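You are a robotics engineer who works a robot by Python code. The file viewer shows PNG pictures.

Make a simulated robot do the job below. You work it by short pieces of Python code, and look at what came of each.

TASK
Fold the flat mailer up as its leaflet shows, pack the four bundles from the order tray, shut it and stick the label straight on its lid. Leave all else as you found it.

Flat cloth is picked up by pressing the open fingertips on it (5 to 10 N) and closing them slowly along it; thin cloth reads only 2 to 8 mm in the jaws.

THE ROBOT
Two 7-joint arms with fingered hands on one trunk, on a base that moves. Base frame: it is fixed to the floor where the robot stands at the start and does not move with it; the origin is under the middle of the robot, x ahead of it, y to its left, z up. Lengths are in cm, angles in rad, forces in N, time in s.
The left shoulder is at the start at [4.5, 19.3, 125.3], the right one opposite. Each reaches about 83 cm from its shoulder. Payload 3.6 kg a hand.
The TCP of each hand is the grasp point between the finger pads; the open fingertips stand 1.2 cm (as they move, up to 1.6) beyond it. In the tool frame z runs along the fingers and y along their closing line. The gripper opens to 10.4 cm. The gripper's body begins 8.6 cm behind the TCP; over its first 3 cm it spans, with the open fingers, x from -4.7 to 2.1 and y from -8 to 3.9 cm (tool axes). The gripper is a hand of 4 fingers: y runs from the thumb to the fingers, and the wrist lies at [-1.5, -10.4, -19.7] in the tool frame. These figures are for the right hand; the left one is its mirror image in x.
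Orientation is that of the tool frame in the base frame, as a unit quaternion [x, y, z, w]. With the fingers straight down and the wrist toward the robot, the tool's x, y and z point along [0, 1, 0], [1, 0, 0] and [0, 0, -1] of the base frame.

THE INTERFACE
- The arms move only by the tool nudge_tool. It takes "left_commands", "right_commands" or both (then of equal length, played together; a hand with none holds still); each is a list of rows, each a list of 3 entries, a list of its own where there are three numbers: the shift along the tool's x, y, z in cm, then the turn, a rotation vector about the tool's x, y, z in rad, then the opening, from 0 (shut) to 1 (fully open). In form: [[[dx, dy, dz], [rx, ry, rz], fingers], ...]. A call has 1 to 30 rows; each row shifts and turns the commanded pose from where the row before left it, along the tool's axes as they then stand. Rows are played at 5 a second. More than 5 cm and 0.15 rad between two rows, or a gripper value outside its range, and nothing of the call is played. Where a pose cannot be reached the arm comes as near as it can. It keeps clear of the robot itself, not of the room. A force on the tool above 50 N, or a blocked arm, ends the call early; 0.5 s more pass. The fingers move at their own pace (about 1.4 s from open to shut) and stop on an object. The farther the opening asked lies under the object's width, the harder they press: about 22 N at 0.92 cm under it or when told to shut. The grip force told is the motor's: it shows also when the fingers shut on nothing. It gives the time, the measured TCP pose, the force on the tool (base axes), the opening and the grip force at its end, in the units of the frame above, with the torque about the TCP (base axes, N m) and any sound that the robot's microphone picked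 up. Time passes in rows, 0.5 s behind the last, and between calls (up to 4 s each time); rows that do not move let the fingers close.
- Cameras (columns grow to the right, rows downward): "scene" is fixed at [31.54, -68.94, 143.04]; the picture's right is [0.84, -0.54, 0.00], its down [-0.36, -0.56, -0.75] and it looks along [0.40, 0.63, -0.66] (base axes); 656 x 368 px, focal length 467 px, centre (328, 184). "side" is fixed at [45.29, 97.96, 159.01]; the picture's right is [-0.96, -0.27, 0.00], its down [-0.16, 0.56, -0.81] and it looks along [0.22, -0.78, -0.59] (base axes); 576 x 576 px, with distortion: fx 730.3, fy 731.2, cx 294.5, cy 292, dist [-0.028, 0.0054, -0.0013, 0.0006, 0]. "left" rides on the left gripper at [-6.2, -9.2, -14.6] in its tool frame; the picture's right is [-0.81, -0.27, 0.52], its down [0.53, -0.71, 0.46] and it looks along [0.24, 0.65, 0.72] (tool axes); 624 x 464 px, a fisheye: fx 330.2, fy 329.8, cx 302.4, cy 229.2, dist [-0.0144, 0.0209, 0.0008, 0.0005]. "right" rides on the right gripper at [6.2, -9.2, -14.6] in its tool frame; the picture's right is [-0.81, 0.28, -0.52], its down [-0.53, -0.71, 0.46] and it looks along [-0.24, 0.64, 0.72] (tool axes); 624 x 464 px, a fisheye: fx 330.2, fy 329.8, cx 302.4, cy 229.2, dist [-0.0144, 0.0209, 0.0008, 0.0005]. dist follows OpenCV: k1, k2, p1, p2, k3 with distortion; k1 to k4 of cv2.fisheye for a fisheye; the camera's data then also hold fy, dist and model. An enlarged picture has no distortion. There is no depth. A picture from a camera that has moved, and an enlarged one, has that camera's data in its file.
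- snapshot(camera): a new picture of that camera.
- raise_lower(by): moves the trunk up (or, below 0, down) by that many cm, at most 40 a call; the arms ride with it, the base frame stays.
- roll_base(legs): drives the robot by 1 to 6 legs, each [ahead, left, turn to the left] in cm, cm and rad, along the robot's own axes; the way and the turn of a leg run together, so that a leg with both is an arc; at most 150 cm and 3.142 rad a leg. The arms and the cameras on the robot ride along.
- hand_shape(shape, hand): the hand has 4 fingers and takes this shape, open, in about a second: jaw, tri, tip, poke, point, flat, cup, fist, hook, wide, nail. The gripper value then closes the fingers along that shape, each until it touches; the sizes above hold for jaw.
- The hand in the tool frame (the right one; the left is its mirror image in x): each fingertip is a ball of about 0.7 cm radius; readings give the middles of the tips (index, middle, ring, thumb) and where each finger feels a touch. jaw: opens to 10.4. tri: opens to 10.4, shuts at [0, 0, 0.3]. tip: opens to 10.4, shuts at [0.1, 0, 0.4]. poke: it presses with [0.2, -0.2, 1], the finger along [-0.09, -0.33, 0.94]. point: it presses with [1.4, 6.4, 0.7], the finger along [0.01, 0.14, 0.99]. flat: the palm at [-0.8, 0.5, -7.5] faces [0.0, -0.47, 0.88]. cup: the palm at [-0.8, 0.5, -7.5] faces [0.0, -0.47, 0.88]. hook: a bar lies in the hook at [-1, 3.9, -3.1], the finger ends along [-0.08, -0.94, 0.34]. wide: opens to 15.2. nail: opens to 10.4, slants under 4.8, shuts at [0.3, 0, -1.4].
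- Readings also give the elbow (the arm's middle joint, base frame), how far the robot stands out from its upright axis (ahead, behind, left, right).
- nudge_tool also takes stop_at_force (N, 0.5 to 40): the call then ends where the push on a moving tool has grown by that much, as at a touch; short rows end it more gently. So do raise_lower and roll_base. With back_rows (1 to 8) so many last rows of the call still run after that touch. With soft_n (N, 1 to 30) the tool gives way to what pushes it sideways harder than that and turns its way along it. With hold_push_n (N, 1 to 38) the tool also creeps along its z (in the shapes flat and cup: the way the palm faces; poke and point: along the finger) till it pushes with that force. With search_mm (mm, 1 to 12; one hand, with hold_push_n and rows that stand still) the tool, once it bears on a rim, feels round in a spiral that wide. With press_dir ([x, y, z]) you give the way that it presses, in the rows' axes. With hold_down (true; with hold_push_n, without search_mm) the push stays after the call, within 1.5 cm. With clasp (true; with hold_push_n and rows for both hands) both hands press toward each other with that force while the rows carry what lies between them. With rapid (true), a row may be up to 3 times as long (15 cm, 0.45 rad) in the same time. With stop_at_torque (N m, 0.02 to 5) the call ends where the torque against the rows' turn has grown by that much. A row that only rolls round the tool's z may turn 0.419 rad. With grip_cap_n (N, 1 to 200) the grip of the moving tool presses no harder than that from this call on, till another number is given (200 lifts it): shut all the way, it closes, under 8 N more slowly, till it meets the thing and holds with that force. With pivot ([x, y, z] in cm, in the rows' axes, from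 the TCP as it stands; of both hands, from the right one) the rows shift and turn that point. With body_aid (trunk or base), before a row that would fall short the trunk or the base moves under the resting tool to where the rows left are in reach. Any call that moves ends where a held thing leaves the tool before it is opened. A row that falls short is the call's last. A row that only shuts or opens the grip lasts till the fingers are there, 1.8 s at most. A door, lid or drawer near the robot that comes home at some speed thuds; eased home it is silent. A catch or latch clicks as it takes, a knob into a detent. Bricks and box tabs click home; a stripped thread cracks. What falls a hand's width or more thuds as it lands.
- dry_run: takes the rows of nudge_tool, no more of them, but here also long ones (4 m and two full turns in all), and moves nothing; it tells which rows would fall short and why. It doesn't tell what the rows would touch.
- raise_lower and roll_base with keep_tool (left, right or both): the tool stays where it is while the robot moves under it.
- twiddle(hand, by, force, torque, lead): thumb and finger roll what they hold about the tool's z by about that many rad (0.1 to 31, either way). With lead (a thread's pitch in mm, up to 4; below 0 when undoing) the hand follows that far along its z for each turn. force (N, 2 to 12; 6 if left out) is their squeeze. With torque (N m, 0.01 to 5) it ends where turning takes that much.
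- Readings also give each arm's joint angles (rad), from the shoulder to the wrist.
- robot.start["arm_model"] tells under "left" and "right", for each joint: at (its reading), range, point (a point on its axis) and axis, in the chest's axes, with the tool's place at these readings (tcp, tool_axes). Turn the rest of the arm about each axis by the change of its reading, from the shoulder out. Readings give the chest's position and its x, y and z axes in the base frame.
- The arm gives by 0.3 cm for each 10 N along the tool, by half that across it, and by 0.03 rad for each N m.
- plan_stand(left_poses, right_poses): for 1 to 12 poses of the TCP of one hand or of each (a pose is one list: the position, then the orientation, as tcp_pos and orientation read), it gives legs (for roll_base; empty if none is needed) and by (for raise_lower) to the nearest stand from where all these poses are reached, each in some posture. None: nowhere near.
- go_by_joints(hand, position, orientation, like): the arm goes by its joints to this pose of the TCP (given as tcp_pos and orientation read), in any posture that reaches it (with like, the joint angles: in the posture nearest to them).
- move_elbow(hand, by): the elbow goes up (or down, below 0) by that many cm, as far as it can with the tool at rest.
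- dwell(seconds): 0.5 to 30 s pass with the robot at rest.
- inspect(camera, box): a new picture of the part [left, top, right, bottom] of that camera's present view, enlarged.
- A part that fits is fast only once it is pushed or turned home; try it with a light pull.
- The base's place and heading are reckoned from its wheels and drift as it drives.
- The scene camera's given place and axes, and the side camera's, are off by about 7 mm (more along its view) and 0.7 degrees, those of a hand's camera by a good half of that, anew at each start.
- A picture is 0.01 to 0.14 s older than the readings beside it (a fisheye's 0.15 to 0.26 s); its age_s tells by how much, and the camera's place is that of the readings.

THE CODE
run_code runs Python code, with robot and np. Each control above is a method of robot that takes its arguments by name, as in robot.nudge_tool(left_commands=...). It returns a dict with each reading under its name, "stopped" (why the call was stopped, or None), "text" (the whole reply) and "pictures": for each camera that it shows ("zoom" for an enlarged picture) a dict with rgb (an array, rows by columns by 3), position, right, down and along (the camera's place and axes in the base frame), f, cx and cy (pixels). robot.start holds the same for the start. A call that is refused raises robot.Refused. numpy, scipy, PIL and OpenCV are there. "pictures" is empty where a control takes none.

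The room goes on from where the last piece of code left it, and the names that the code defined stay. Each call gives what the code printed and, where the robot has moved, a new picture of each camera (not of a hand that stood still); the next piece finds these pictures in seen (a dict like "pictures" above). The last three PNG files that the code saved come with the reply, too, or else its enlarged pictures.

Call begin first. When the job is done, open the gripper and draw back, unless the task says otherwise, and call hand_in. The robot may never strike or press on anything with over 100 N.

Request:
begin()

```text
The code runs in /workdir/runs/start0.
time_s: 0.0
left_tcp_pos: [37.34, 19.23, 96.51]
left_orientation: [0.707, 0.707, -0.001, -0.001]
left_contact_force: [-0.5, 0.1, -0.3]
left_torque: [-0.01, -0.01, 0.01]
left_gripper_width: 10.35
left_grasp_force: 0.1
left_shape: jaw
left_fingertips: [[-0.65, 5.81, 0.28], [1.1, 5.94, 0.37], [2.85, 6.01, 0.02], [0.07, -5.91, 0.22]]
left_joint angles: [0.368, 0.363, -0.093, 2.51, 0.248, -1.838, 0.358]
left_elbow: [8.42, 30.22, 96.07]
right_tcp_pos: [39.95, -13.17, 87.55]
right_orientation: [0.707, 0.707, -0.001, -0.001]
right_contact_force: [-0.6, 0.7, 0.2]
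right_torque: [0.01, -0.01, -0.01]
right_gripper_width: 10.35
right_grasp_force: 0.0
right_shape: jaw
right_fingertips: [[0.61, 5.75, 0.27], [-1.17, 5.88, 0.39], [-2.79, 5.88, -0.02], [-0.05, -5.9, 0.23]]
right_joint angles: [0.307, 0.281, -0.353, 2.251, -0.012, -1.531, 0.447]
right_elbow: [6.36, -27.08, 94.78]
trunk travel left (down, up): [-47.8, 5.8]
robot x, y, heading: [-0.09, 0.03, 0.006]
stands out: [47.6, 26.0, 36.4, 33.5]
chest position: [2.62, -0.02, 125.95]
chest axes: [[0.9444, 0.0, -0.3289], [0.0, 1.0, 0.0], [0.3289, 0.0, 0.9444]]
at 0 s; pictures: scene, right, left, side
```

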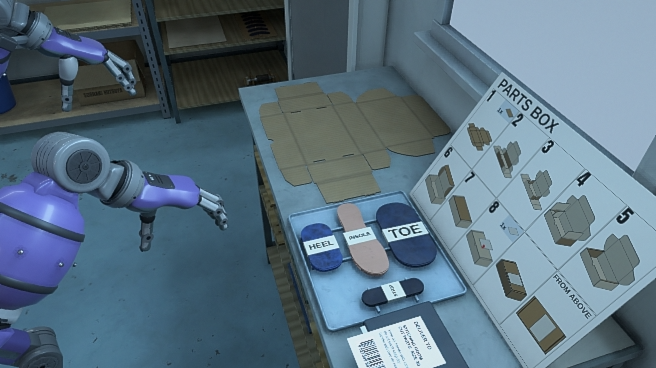

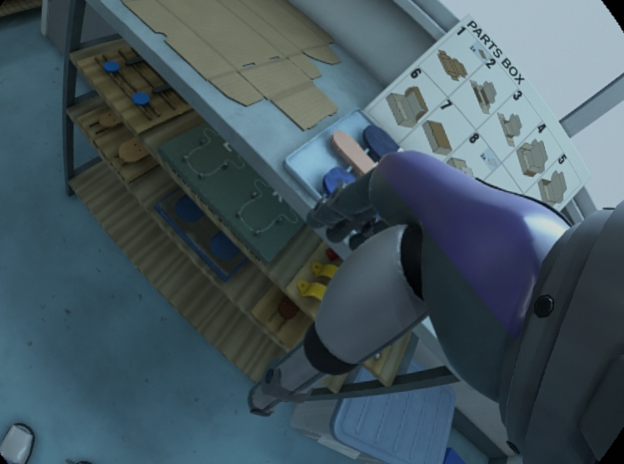

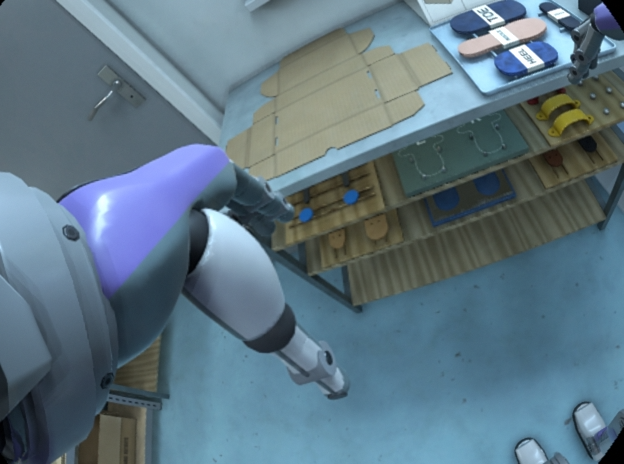

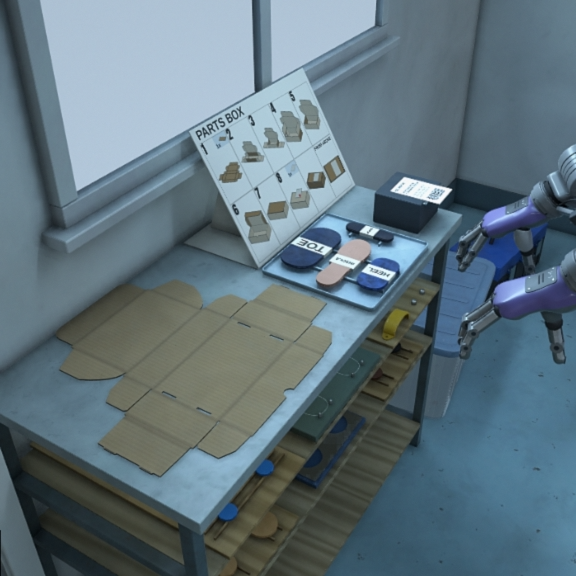

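```python
from PIL import Image
print(robot.start.keys())
def zoom(cam, box, name=None):
    r = robot.inspect(camera=cam, box=box)
    p = r['pictures']['zoom']
    if name: Image.fromarray(p['rgb']).save(name)
    return p
z1=zoom('scene',[420,70,656,230],'a.png')
z2=zoom('scene',[420,190,620,368],'b.png')
z3=zoom('side',[180,60,370,270],'c.png')
print(z1['rgb'].shape, {k:v for k,v in z1.items() if k!='rgb'})
print(robot.start['arm_model'])
```

```text
dict_keys(['stopped', 'text', 'time_s', 'left_tcp_pos', 'left_orientation', 'left_contact_force', 'left_torque', 'left_gripper_width', 'left_grasp_force', 'left_shape', 'left_fingertips', 'left_joint angles', 'left_elbow', 'right_tcp_pos', 'right_orientation', 'right_contact_force', 'right_torque', 'right_gripper_width', 'right_grasp_force', 'right_shape', 'right_fingertips', 'right_joint angles', 'right_elbow', 'trunk travel left (down, up)', 'robot x, y, heading', 'stands out', 'chest position', 'chest axes', 'pictures', 'arm_model'])
(368, 656, 3) {'position': array([ 31.54, -68.94, 143.04]), 'right': array([ 0.8431, -0.5378,  0.    ]), 'down': array([-0.3562, -0.5585, -0.7491]), 'along': array([ 0.4029,  0.6316, -0.6624]), 'f': 1073.1, 'cx': -98.4, 'cy': 262.2, 'age_s': 0.117}
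{'left': {'at': [0.36844, 0.3632, -0.0932, 2.50996, 0.24784, -1.83853, 0.35832], 'range': [[-1.15192, 2.96706], [-0.40143, 2.56563], [-2.56563, 2.56563], [0.03491, 2.51327], [-2.86234, 2.86234], [-2.00713, 2.00713], [-3.00197, 3.00197]], 'point': [[2.0, 12.46, 0.0], [2.0, 19.26, 0.0], [5.15, 22.59, -8.16], [15.25, 30.09, -26.25], [20.66, 27.38, -18.71], [26.21, 20.76, -1.14], [30.78, 20.76, -4.2]], 'axis': [[0.0, -1.0, 0.0], [0.9329, 0.0, 0.3602], [-0.3367, -0.3553, 0.872], [0.0406, -0.9307, -0.3636], [-0.2837, 0.3382, -0.8973], [-0.1957, -0.9365, -0.291], [-0.8303, 0.0003, 0.5574]], 'slides': [False, False, False, False, False, False, False], 'tcp': [42.54, 19.25, -16.35], 'tool_axes': [[0.0003, 1.0, -0.0002], [0.9448, -0.0002, 0.3277], [0.3277, -0.0002, -0.9448]]}, 'right': {'at': [0.30718, 0.2803, -0.35186, 2.25165, -0.01204, -1.53065, 0.44663], 'range': [[-1.15192, 2.96706], [-0.40143, 2.56563], [-2.56563, 2.56563], [0.03491, 2.51327], [-2.86234, 2.86234], [-2.00713, 2.00713], [-3.00197, 3.00197]], 'point': [[2.0, -12.46, 0.0], [2.0, -19.26, 0.0], [4.72, -21.85, -8.57], [13.76, -26.93, -28.02], [21.04, -22.97, -23.04], [31.51, -14.52, -8.81], [36.08, -14.52, -11.87]], 'axis': [[0.0, -1.0, 0.0], [-0.9532, 0.0, -0.3024], [0.2906, -0.2766, -0.916], [0.2499, -0.9021, 0.3517], [0.5347, 0.4314, 0.7266], [0.2402, -0.902, 0.3588], [0.831, 0.0, -0.5563]], 'slides': [False, False, False, False, False, False, False], 'tcp': [47.86, -13.02, -24.0], 'tool_axes': [[0.0001, 1.0, 0.0001], [0.9444, -0.0001, 0.3288], [0.3288, 0.0001, -0.9444]]}}
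at 0 s; pictures: a.png, b.png, c.png
```

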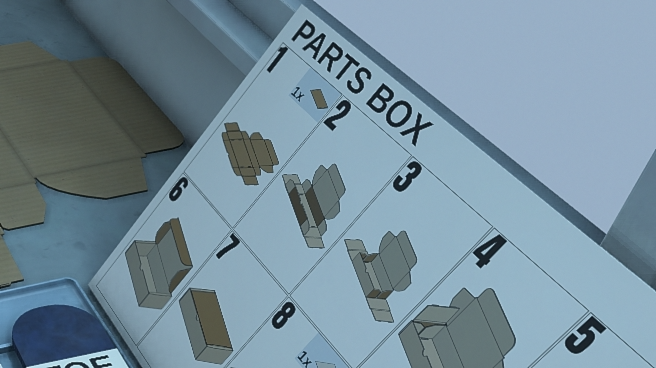

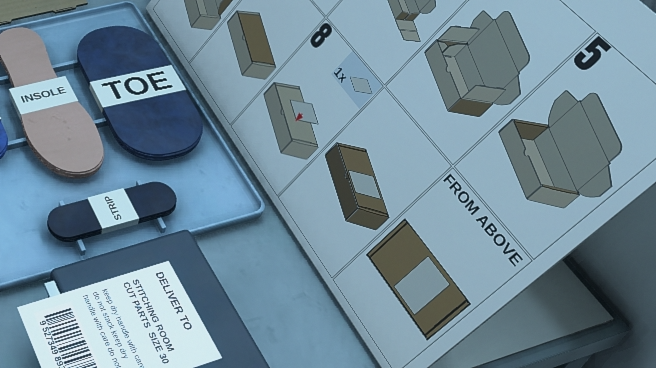

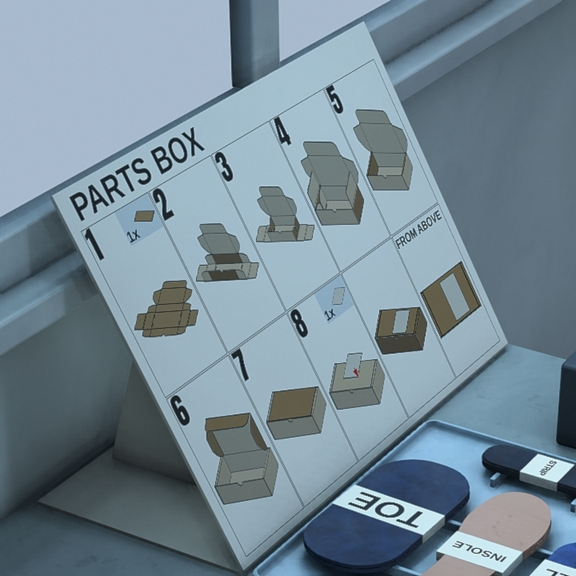

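```python
import cv2
def rectify(p, quad, size):
    M=cv2.getPerspectiveTransform(np.float32(quad), np.float32([[0,0],[size[0],0],[size[0],size[1]],[0,size[1]]]))
    return cv2.warpPerspective(p['rgb'],M,size,flags=cv2.INTER_CUBIC)
boxes=[[455,105,545,175],[480,130,570,195],[505,160,595,222],[525,185,625,255],[565,225,656,300],[410,150,500,215]]
ims=[zoom('scene',b)['rgb'] for b in boxes]
Image.fromarray(np.vstack([np.hstack(ims[0:2]),np.hstack(ims[2:4]),np.hstack(ims[4:6])])).save('a.png')
boxes=[[205,135,275,205],[225,120,295,190],[265,90,335,160],[230,190,300,260]]
ims=[zoom('side',b)['rgb'] for b in boxes]
Image.fromarray(np.vstack([np.hstack(ims[0:2]),np.hstack(ims[2:4])])).save('b.png')
```

```text
at 0 s; pictures: a.png, b.png
```

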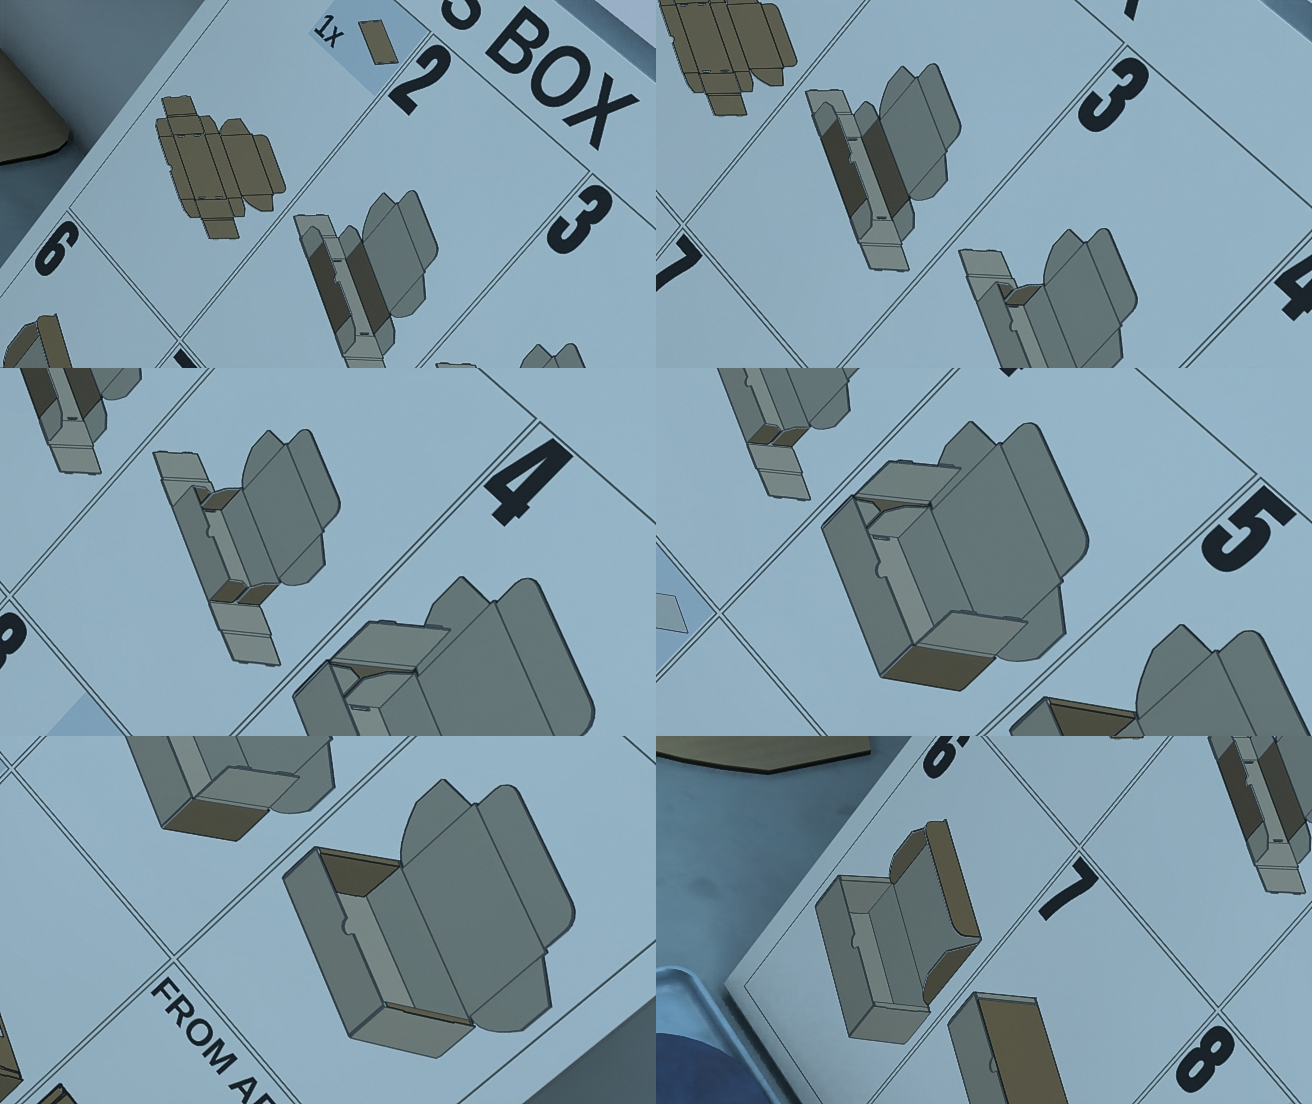

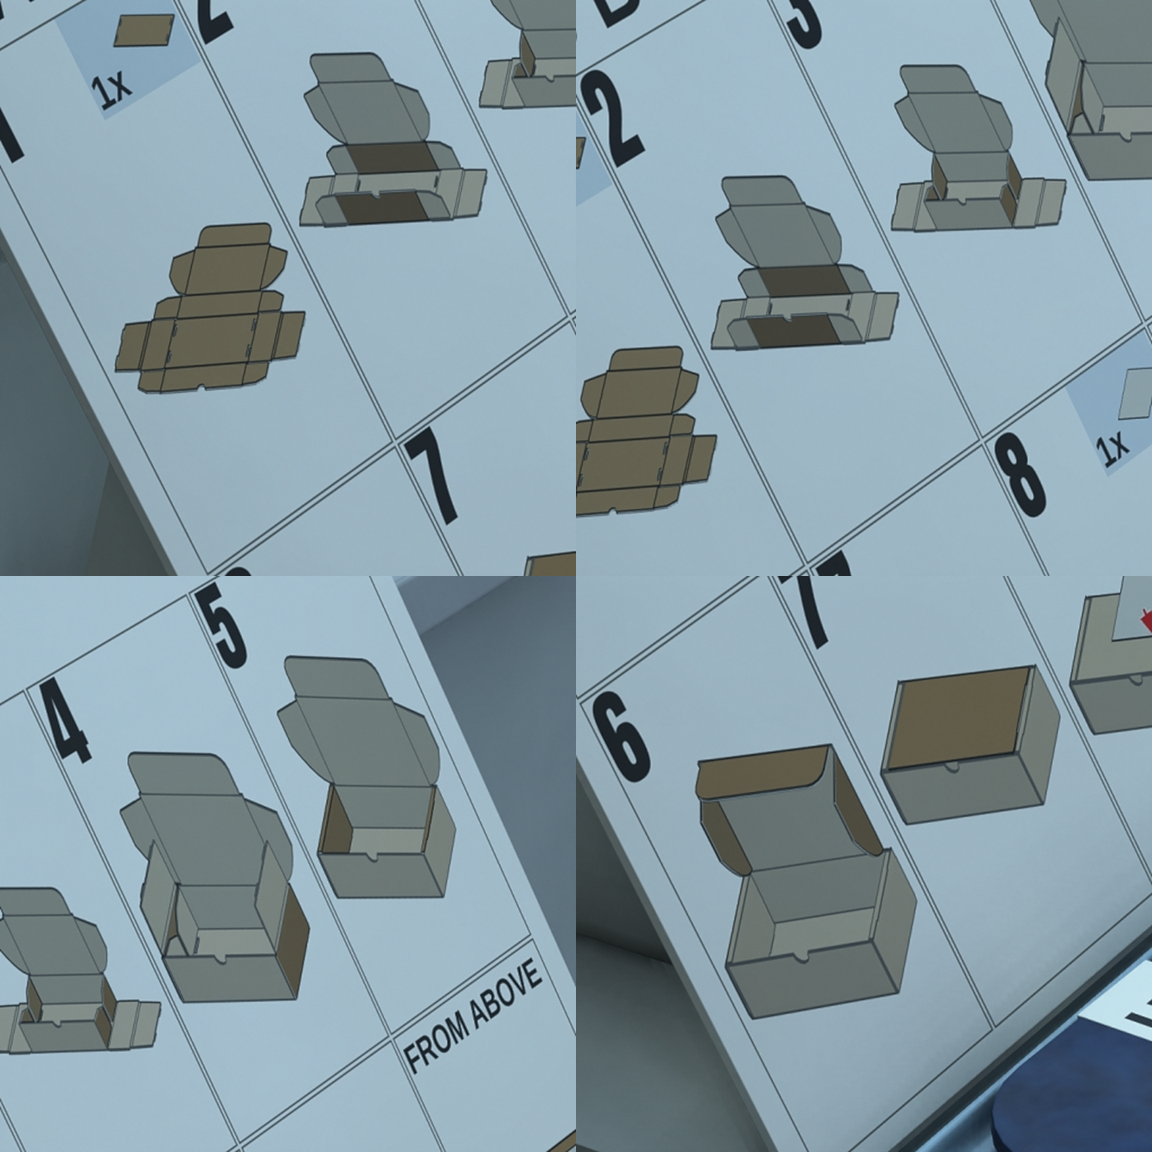

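```python
zs=zoom('scene',[230,65,470,215],'a.png')
zd=zoom('side',[40,230,350,500],'b.png')
zl=zoom('left',[200,0,480,210],'c.png')
print({k:v for k,v in zl.items() if k!='rgb'})
print({k:v for k,v in robot.start['pictures']['left'].items() if k!='rgb'})
print({k:v for k,v in robot.start['pictures']['side'].items() if k!='rgb'})
```

```text
{'position': array([ 28.14,  12.97, 111.13]), 'right': array([-0.2745, -0.8113, -0.5164]), 'down': array([-0.7141,  0.5315, -0.4556]), 'along': array([ 0.6441,  0.2436, -0.7252]), 'f': 554.9, 'cx': 215.5, 'cy': 592.0, 'age_s': 0.19}
{'position': array([ 28.14,  12.97, 111.13]), 'right': array([-0.2745, -0.8113, -0.5164]), 'down': array([-0.7141,  0.5315, -0.4556]), 'along': array([ 0.6441,  0.2436, -0.7252]), 'f': 330.2, 'cx': 302.4, 'cy': 229.2, 'fy': 329.8, 'dist': array([-0.0144,  0.0209,  0.0008,  0.0005]), 'model': 'fisheye', 'age_s': 0.19}
{'position': array([ 45.29,  97.96, 159.01]), 'right': array([-0.9624, -0.2717,  0.    ]), 'down': array([-0.1593,  0.5645, -0.8099]), 'along': array([ 0.22  , -0.7795, -0.5865]), 'f': 730.3, 'cx': 294.5, 'cy': 292.0, 'fy': 731.2, 'dist': array([-0.028 ,  0.0054, -0.0013,  0.0006,  0.    ]), 'model': 'radial', 'age_s': 0.132}
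at 0 s; pictures: a.png, b.png, c.png
```

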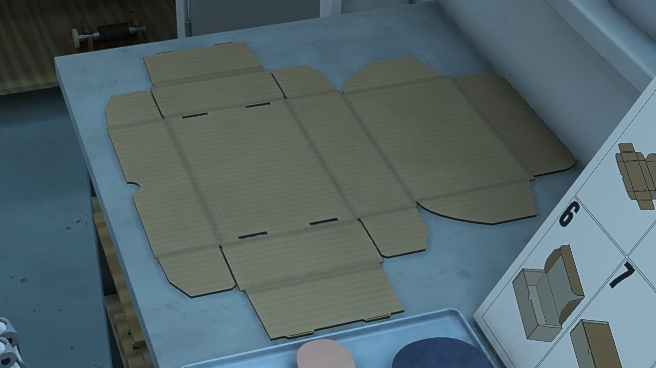

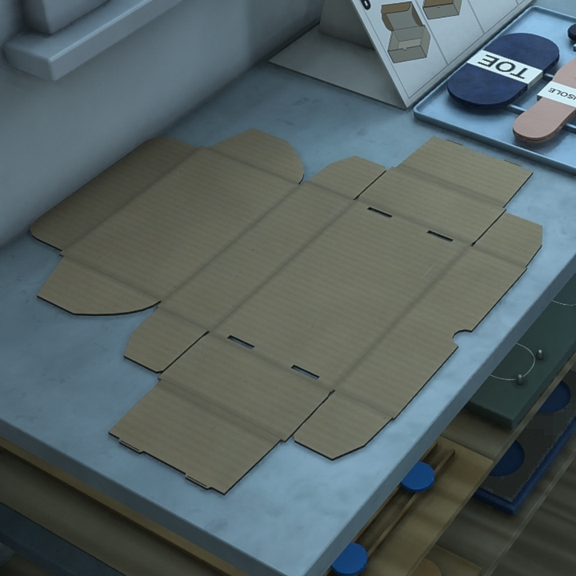

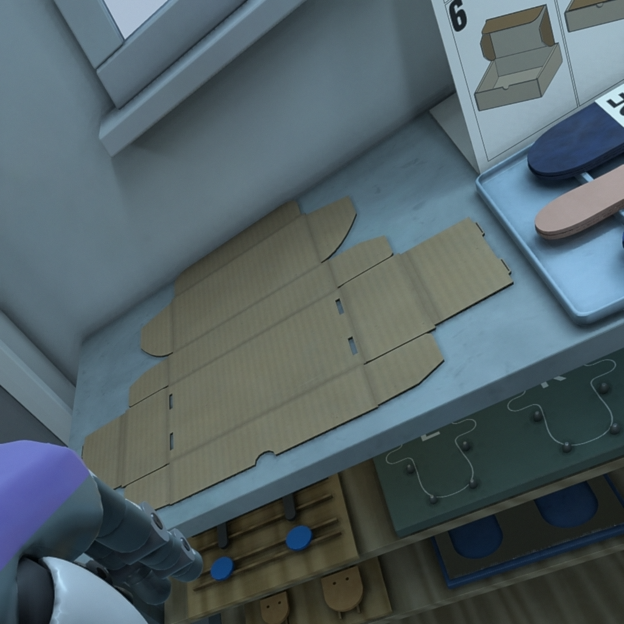

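```python
from scipy.spatial.transform import Rotation as Rot
np.set_printoptions(precision=2, suppress=True, linewidth=160)
def camR(p): return np.array([p['right'],p['down'],p['along']],float)
def ray(p,u,v):
    f=p['f']; fy=p.get('fy',f)
    K=np.array([[f,0,p['cx']],[0,fy,p['cy']],[0,0,1.]])
    pt=np.array([[[u,v]]],float)
    if p.get('model')=='fisheye':
        x,y=cv2.fisheye.undistortPoints(pt,K,np.array(p['dist'],float))[0,0]
    elif p.get('model')=='radial':
        x,y=cv2.undistortPoints(pt,K,np.array(p['dist'],float))[0,0]
    else:
        x,y=(u-p['cx'])/f,(v-p['cy'])/fy
    d=camR(p).T@np.array([x,y,1.]); return np.array(p['position'],float), d/np.linalg.norm(d)
def proj(p,P):
    P=np.atleast_2d(np.array(P,float))
    c=(P-np.array(p['position']))@camR(p).T
    f=p['f']; fy=p.get('fy',f)
    if p.get('model')=='fisheye':
        r=np.hypot(c[:,0],c[:,1])+1e-9; th=np.arctan2(r,c[:,2]); k=p['dist']
        td=th*(1+k[0]*th**2+k[1]*th**4+k[2]*th**6+k[3]*th**8)
        x,y=c[:,0]/r*td,c[:,1]/r*td
    else:
        x,y=c[:,0]/c[:,2],c[:,1]/c[:,2]
        if p.get('model')=='radial':
            k1,k2,p1,p2,k3=p['dist']; r2=x*x+y*y; s=1+k1*r2+k2*r2**2+k3*r2**3
            x,y=x*s+2*p1*x*y+p2*(r2+2*x*x), y*s+p1*(r2+2*y*y)+2*p2*x*y
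    return np.stack([f*x+p['cx'],fy*y+p['cy']],1)
def tri(obs):
    A=np.zeros((3,3));b=np.zeros(3);rs=[]
    for p,u,v in obs:
        o,d=ray(p,u,v);M=np.eye(3)-np.outer(d,d);A+=M;b+=M@o;rs.append((o,d))
    X=np.linalg.solve(A,b)
    return X,np.array([np.linalg.norm(np.cross(X-o,d)) for o,d in rs])
def onz(p,u,v,z):
    o,d=ray(p,u,v);return o+d*(z-o[2])/d[2]
def ortho(p,z,xr,yr,s=15,grid=5):
    # top view: up = +x, left = +y
    xs=np.arange(xr[1],xr[0],-1/s); ys=np.arange(yr[1],yr[0],-1/s)
    Y,X=np.meshgrid(ys,xs); P=np.stack([X.ravel(),Y.ravel(),np.full(X.size,z)],1)
    uv=proj(p,P).astype(np.float32)
    im=cv2.remap(p['rgb'],uv[:,0].reshape(X.shape),uv[:,1].reshape(X.shape),cv2.INTER_CUBIC)
    if grid:
        ov=im.copy()
        for x in np.arange(np.ceil(xr[0]/grid)*grid,xr[1],grid):
            r=int(round((xr[1]-x)*s));cv2.line(ov,(0,r),(im.shape[1],r),(255,255,0),1);cv2.putText(im,'%g'%x,(2,r-2),0,0.45,(255,0,0),1);cv2.putText(ov,'%g'%x,(2,r-2),0,0.45,(255,0,0),1)
        for y in np.arange(np.ceil(yr[0]/grid)*grid,yr[1],grid):
            c=int(round((yr[1]-y)*s));cv2.line(ov,(c,0),(c,im.shape[0]),(255,255,0),1);cv2.putText(im,'%g'%y,(c+2,12),0,0.45,(255,0,0),1);cv2.putText(ov,'%g'%y,(c+2,12),0,0.45,(255,0,0),1)
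        im=cv2.addWeighted(im,0.75,ov,0.25,0)
    return im
def save(im,n): Image.fromarray(im).save(n)
pts=[((195,116),(305,372),(171,441)),((258,105),(241,342),(171,401)),((253,236),(440,236),(352,346)),((324,222),(380,212),(339,305))]
for a,b,c in pts:
    print(tri([(zs,*a),(zd,*b),(zl,*c)]), tri([(zs,*a),(zd,*b)])[0])
```

```text
(array([80.84, 23.11, 76.58]), array([0.64, 0.44, 0.24])) [80.8  23.17 76.44]
(array([87.55, 21.27, 76.6 ]), array([0.57, 0.42, 0.2 ])) [87.52 21.34 76.5 ]
(array([75.26,  2.67, 76.49]), array([0.58, 0.31, 0.31])) [75.19  2.5  76.34]
(array([82.  ,  0.8 , 76.57]), array([0.59, 0.27, 0.35])) [81.93  0.65 76.39]
at 0 s; pictures: none, as the robot has not moved
```

```python
save(ortho(zd,76.5,(60,120),(-22,45),15),'a.png')
save(ortho(zs,76.5,(60,120),(-22,45),15),'b.png')
S=robot.start['pictures']
save(np.hstack([ortho(S['side'],76.3,(40,130),(-80,55),6,10),ortho(S['scene'],76.3,(40,130),(-80,55),6,10)]),'c.png')
```

```text
at 0 s; pictures: a.png, b.png, c.png
```

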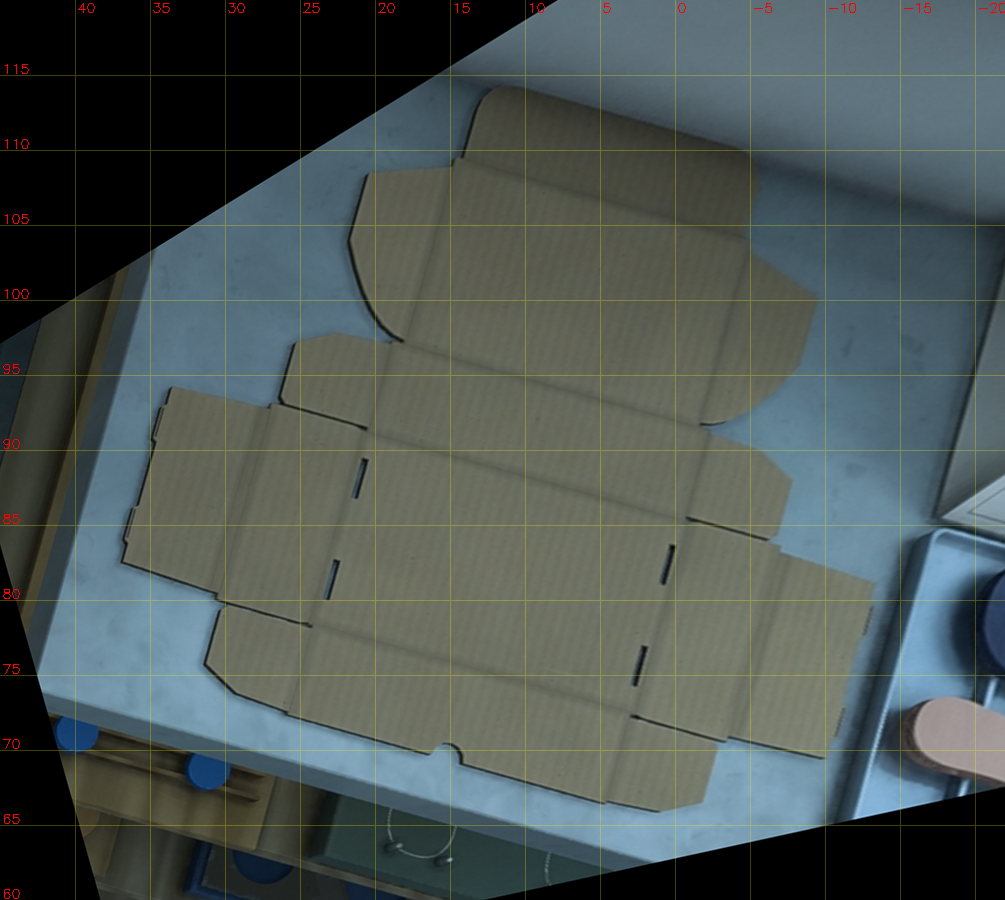

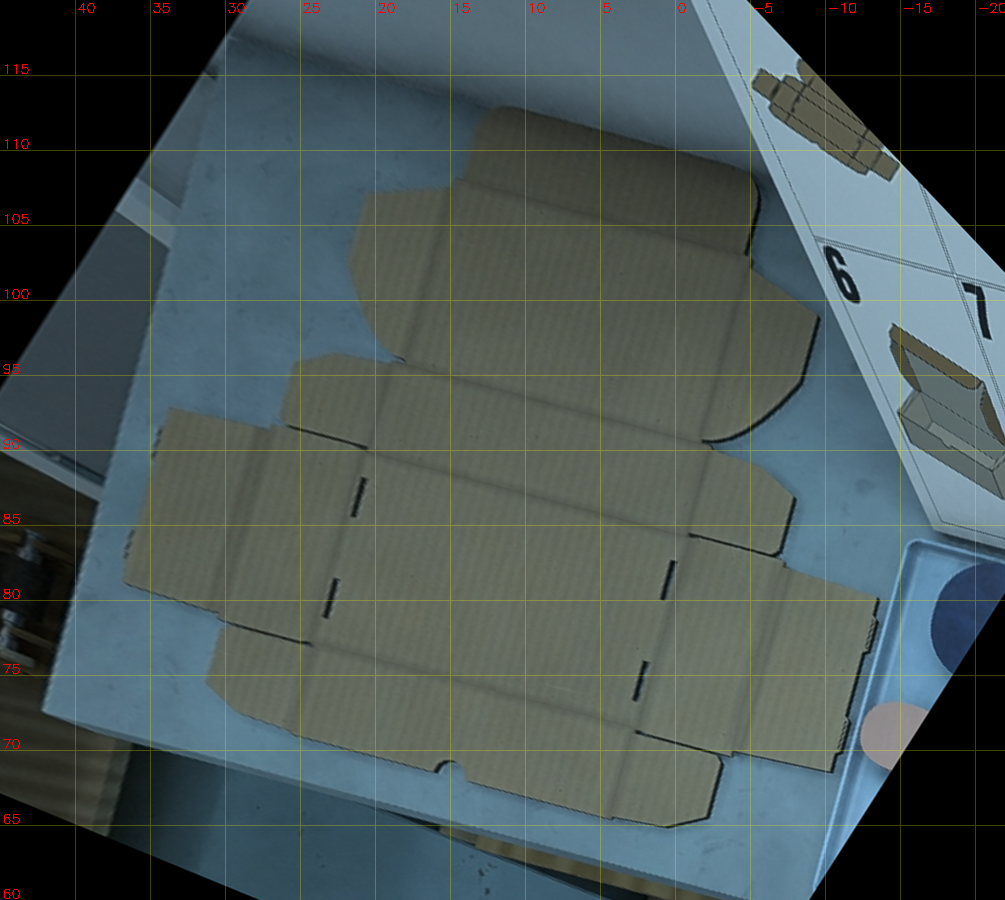

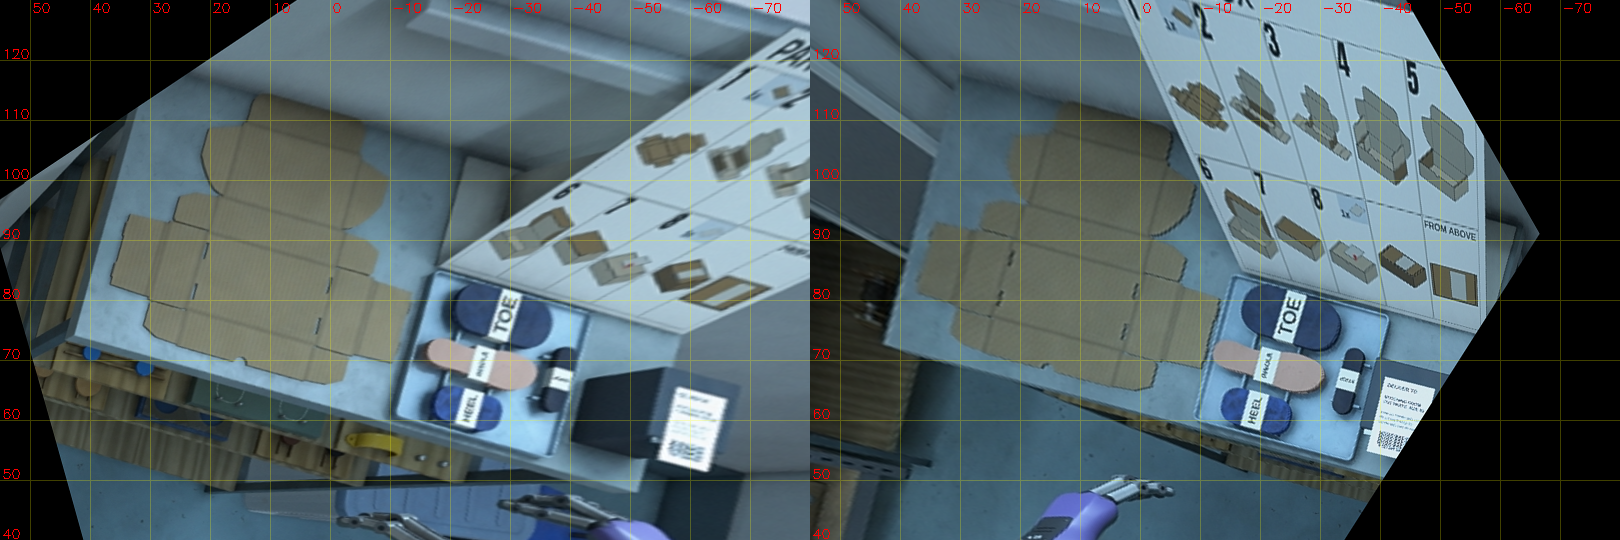

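```python
ims=[]
def shot(cam,box): return robot.inspect(camera=cam,box=box)['pictures']['zoom']
for sh in ['jaw','nail','poke','point','flat','tip']:
    r=robot.hand_shape(shape=sh,hand='right')
    print(sh,r['right_fingertips'],r['right_gripper_width'],r['right_tcp_pos'])
    im=shot('scene',[60,130,290,270])['rgb'].copy(); cv2.putText(im,sh,(10,30),0,1,(255,255,0),2); ims.append(im)
save(np.vstack([np.hstack(ims[0:2]),np.hstack(ims[2:4]),np.hstack(ims[4:6])]),'a.png')
print(r['text'])
```

```text
jaw [[0.61, 5.75, 0.27], [-1.17, 5.88, 0.39], [-2.79, 5.88, -0.02], [-0.05, -5.9, 0.23]] 10.35 [39.95, -13.17, 87.54]
nail [[0.08, 5.77, 0.3], [-0.91, -0.38, -4.24], [-2.49, -0.7, -5.0], [-0.05, -5.9, 0.23]] 10.33 [39.94, -13.17, 87.55]
poke [[0.1, 1.3, 0.54], [-0.91, -0.43, -4.3], [-2.55, -0.68, -5.12], [3.72, 3.88, -3.19]] 0.0 [39.94, -13.17, 87.55]
point [[1.38, 6.51, -0.08], [-1.05, -0.72, -5.21], [-2.47, -0.98, -5.9], [1.78, 3.26, -2.71]] 0.0 [39.94, -13.17, 87.55]
flat [[1.24, 9.49, -2.48], [-1.13, 10.18, -1.5], [-3.24, 8.93, -1.5], [4.12, 5.57, -4.81]] 9.59 [39.95, -13.17, 87.54]
tip [[-0.03, 6.0, 0.23], [-0.8, -0.28, -4.51], [-2.49, -0.74, -5.23], [0.91, -4.98, 0.4]] 9.24 [39.94, -13.17, 87.55]
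time_s: 6.8
left_tcp_pos: [37.34, 19.23, 96.51]
left_orientation: [0.707, 0.707, -0.001, -0.001]
left_contact_force: [0.6, -0.1, 0.5]
left_torque: [0.01, 0.0, 0.02]
left_gripper_width: 10.35
left_grasp_force: 0.0
left_shape: jaw
left_fingertips: [[-0.65, 5.81, 0.28], [1.1, 5.94, 0.37], [2.85, 6.01, 0.02], [0.07, -5.91, 0.22]]
left_joint angles: [0.368, 0.363, -0.093, 2.51, 0.248, -1.838, 0.358]
left_elbow: [8.42, 30.22, 96.07]
right_tcp_pos: [39.94, -13.17, 87.55]
right_orientation: [0.707, 0.707, -0.001, -0.001]
right_contact_force: [-0.9, -0.4, 0.7]
right_torque: [-0.02, 0.02, 0.01]
right_gripper_width: 9.24
right_grasp_force: 0.0
right_shape: tip
right_fingertips: [[-0.03, 6.0, 0.23], [-0.8, -0.28, -4.51], [-2.49, -0.74, -5.23], [0.91, -4.98, 0.4]]
right_joint angles: [0.307, 0.281, -0.353, 2.251, -0.012, -1.531, 0.447]
right_elbow: [6.36, -27.08, 94.78]
trunk travel left (down, up): [-47.8, 5.8]
robot x, y, heading: [-0.09, 0.03, 0.006]
stands out: [46.7, 26.0, 36.4, 33.5]
chest position: [2.62, -0.02, 125.95]
chest axes: [[0.9444, 0.0, -0.3288], [0.0, 1.0, 0.0], [0.3288, 0.0, 0.9444]]
at 8 s; pictures: scene, right, side, a.png
```

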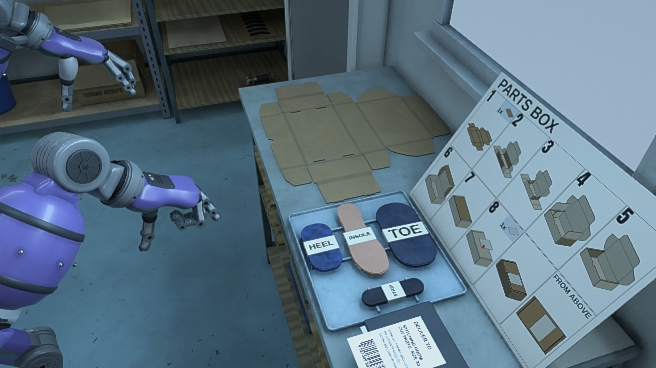

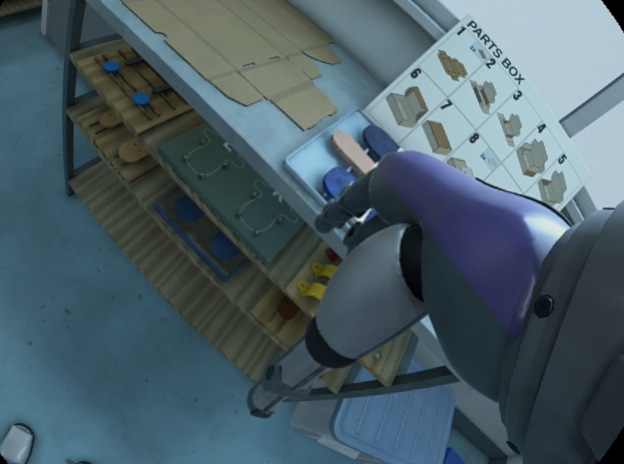

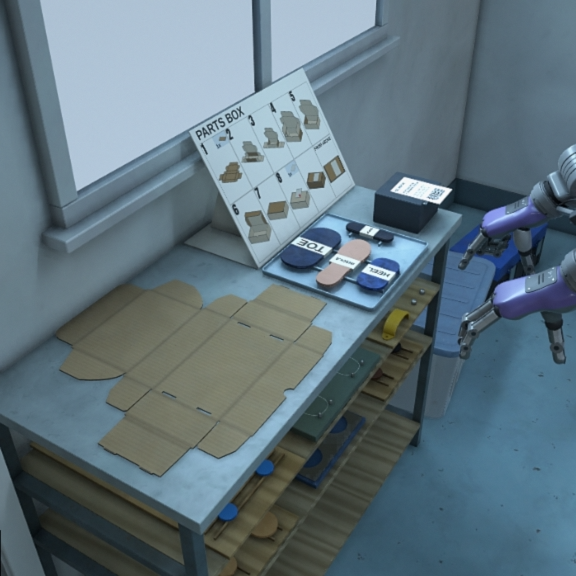

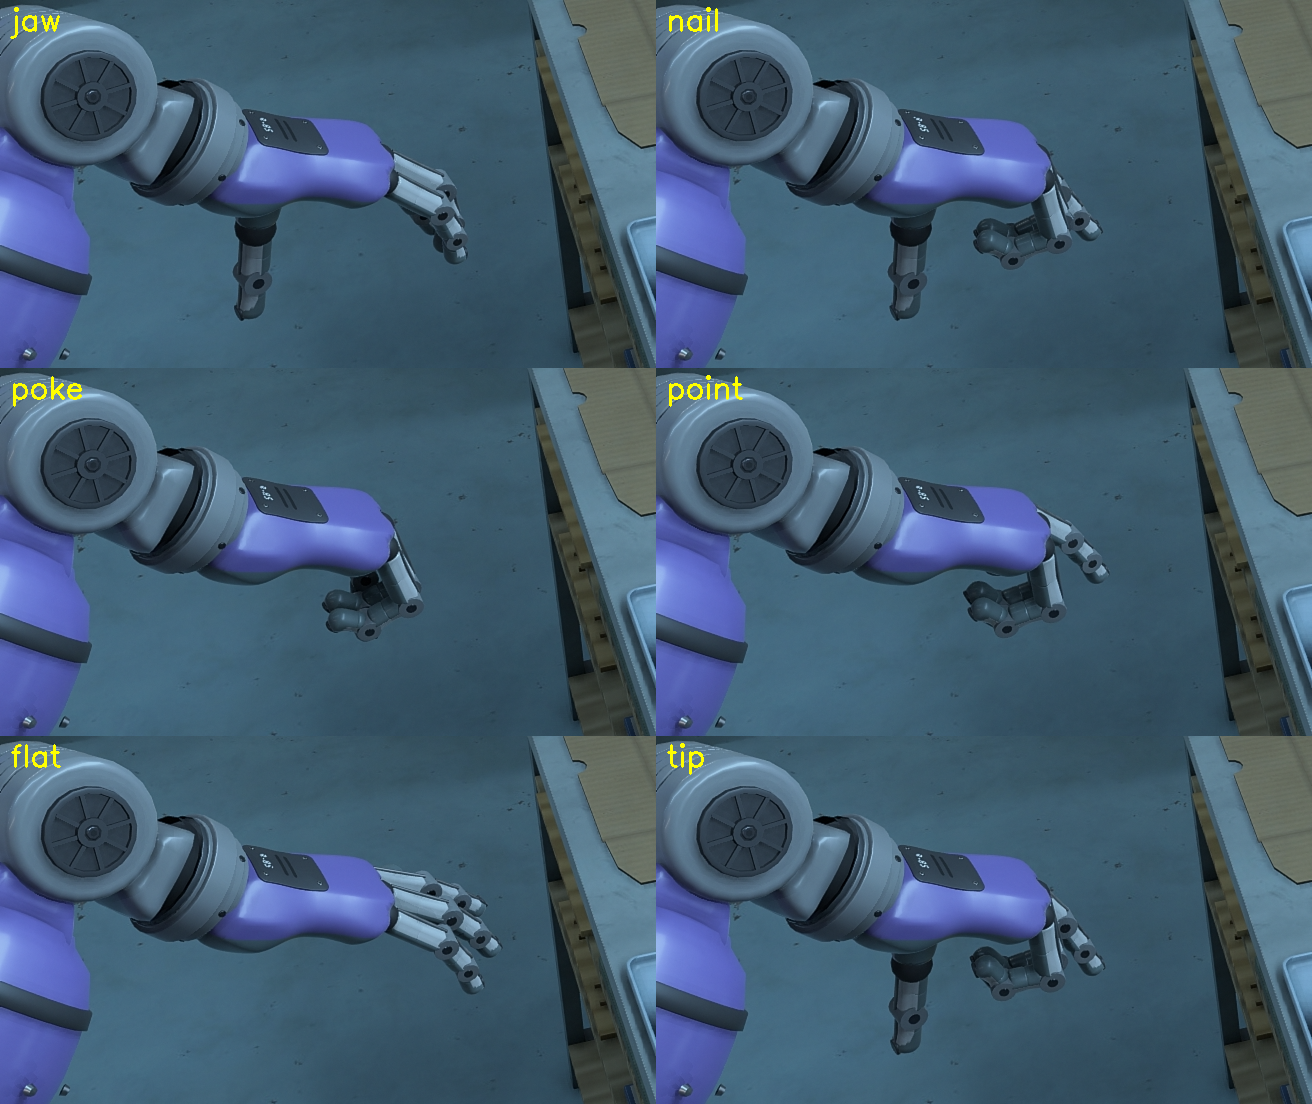

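```python
Z3=[0,0,0]
ims=[]
def sideview(tag):
    a=shot('scene',[125,185,235,260])['rgb'].copy(); cv2.putText(a,tag,(10,30),0,1,(255,255,0),2)
    b=cv2.resize(shot('side',[450,195,550,295])['rgb'],(368,368))
    return np.hstack([a,b])
robot.hand_shape(shape='nail',hand='right')
for g in [1,0.6,0.4,0.2,0]:
    r=robot.nudge_tool(right_commands=[[Z3,Z3,g]]*2)
    print(g,r['right_fingertips'],r['right_gripper_width'])
    if g in (1,0.4,0): ims.append(sideview('nail %g'%g))
save(np.vstack(ims),'a.png'); ims=[]
robot.hand_shape(shape='jaw',hand='right')
for g in [1,0.8,0.6,0.4,0.2,0]:
    r=robot.nudge_tool(right_commands=[[Z3,Z3,g]]*2)
    print(g,r['right_fingertips'],r['right_gripper_width'])
    if g in (1,0.4,0): ims.append(sideview('jaw %g'%g))
save(np.vstack(ims),'b.png')
r=robot.nudge_tool(right_commands=[[Z3,Z3,1]]*2)
print(r['text'])
```

```text
1 [[0.02, 5.75, 0.15], [-0.9, -0.44, -4.72], [-2.45, -0.72, -5.48], [0.02, -6.0, 0.18]] 9.28
0.6 [[-0.04, 3.81, -0.31], [-0.9, -0.44, -4.72], [-2.55, -0.63, -5.63], [-0.04, -3.95, -0.4]] 6.23
0.4 [[0.1, 2.88, -1.35], [-0.9, -0.44, -4.72], [-2.5, -0.64, -5.51], [0.08, -2.89, -1.53]] 4.13
0.2 [[0.31, 1.82, -1.36], [-0.9, -0.44, -4.72], [-2.5, -0.64, -5.51], [0.34, -1.78, -1.45]] 2.15
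0 [[0.53, 0.29, -1.33], [-0.98, -0.38, -4.8], [-2.48, -0.71, -5.65], [0.27, -0.81, -1.44]] 0.0
1 [[0.54, 5.82, 0.3], [-1.06, 5.86, 0.36], [-2.7, 5.87, -0.05], [-0.08, -6.03, 0.1]] 9.8
0.8 [[0.65, 4.86, 0.4], [-1.09, 4.97, 0.33], [-2.73, 5.09, 0.02], [0.06, -4.86, 0.35]] 8.33
0.6 [[0.59, 3.8, 0.33], [-1.09, 3.86, 0.4], [-2.65, 3.98, 0.08], [0.01, -3.87, 0.36]] 6.13
0.4 [[0.62, 2.74, 0.4], [-1.04, 2.78, 0.44], [-2.72, 2.98, 0.13], [-0.04, -2.84, 0.25]] 4.11
0.2 [[0.61, 1.71, 0.3], [-1.07, 1.67, 0.32], [-2.66, 1.78, 0.13], [0.06, -1.76, 0.19]] 2.23
0 [[0.78, 0.41, 0.42], [-1.07, 0.16, 0.24], [-2.84, 0.32, -0.09], [-0.04, -0.44, 0.17]] 0.01
time_s: 35.2
left_tcp_pos: [37.34, 19.23, 96.51]
left_orientation: [0.707, 0.707, -0.001, -0.001]
left_contact_force: [0.6, -0.5, -0.8]
left_mean force: [0.02, -0.09, 0.02]
left_torque: [-0.02, -0.03, 0.05]
left_gripper_width: 10.35
left_grasp_force: 0.1
left_shape: jaw
left_fingertips: [[-0.65, 5.81, 0.28], [1.1, 5.94, 0.37], [2.85, 6.01, 0.02], [0.07, -5.91, 0.22]]
left_joint angles: [0.368, 0.363, -0.093, 2.51, 0.248, -1.838, 0.358]
left_elbow: [8.42, 30.22, 96.07]
right_tcp_pos: [39.95, -13.17, 87.55]
right_orientation: [0.707, 0.707, -0.001, -0.001]
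right_contact_force: [0.0, -0.9, -0.6]
right_mean force: [-0.02, 0.05, -0.01]
right_torque: [0.05, -0.03, -0.02]
right_gripper_width: 9.72
right_grasp_force: 0.1
right_shape: jaw
right_fingertips: [[0.56, 5.92, 0.29], [-1.14, 5.82, 0.4], [-2.78, 6.02, -0.04], [0.06, -5.96, 0.2]]
right_joint angles: [0.307, 0.281, -0.353, 2.251, -0.012, -1.531, 0.447]
right_elbow: [6.36, -27.08, 94.78]
right joints allow a turn about the tool's z of: [1.222, -4.363]
trunk travel left (down, up): [-47.8, 5.8]
robot x, y, heading: [-0.09, 0.03, 0.006]
stands out: [47.5, 26.0, 36.4, 33.5]
chest position: [2.62, -0.02, 125.95]
chest axes: [[0.9444, 0.0, -0.3289], [0.0, 1.0, 0.0], [0.3289, 0.0, 0.9444]]
at 36 s; pictures: scene, right, side, a.png, b.png
```

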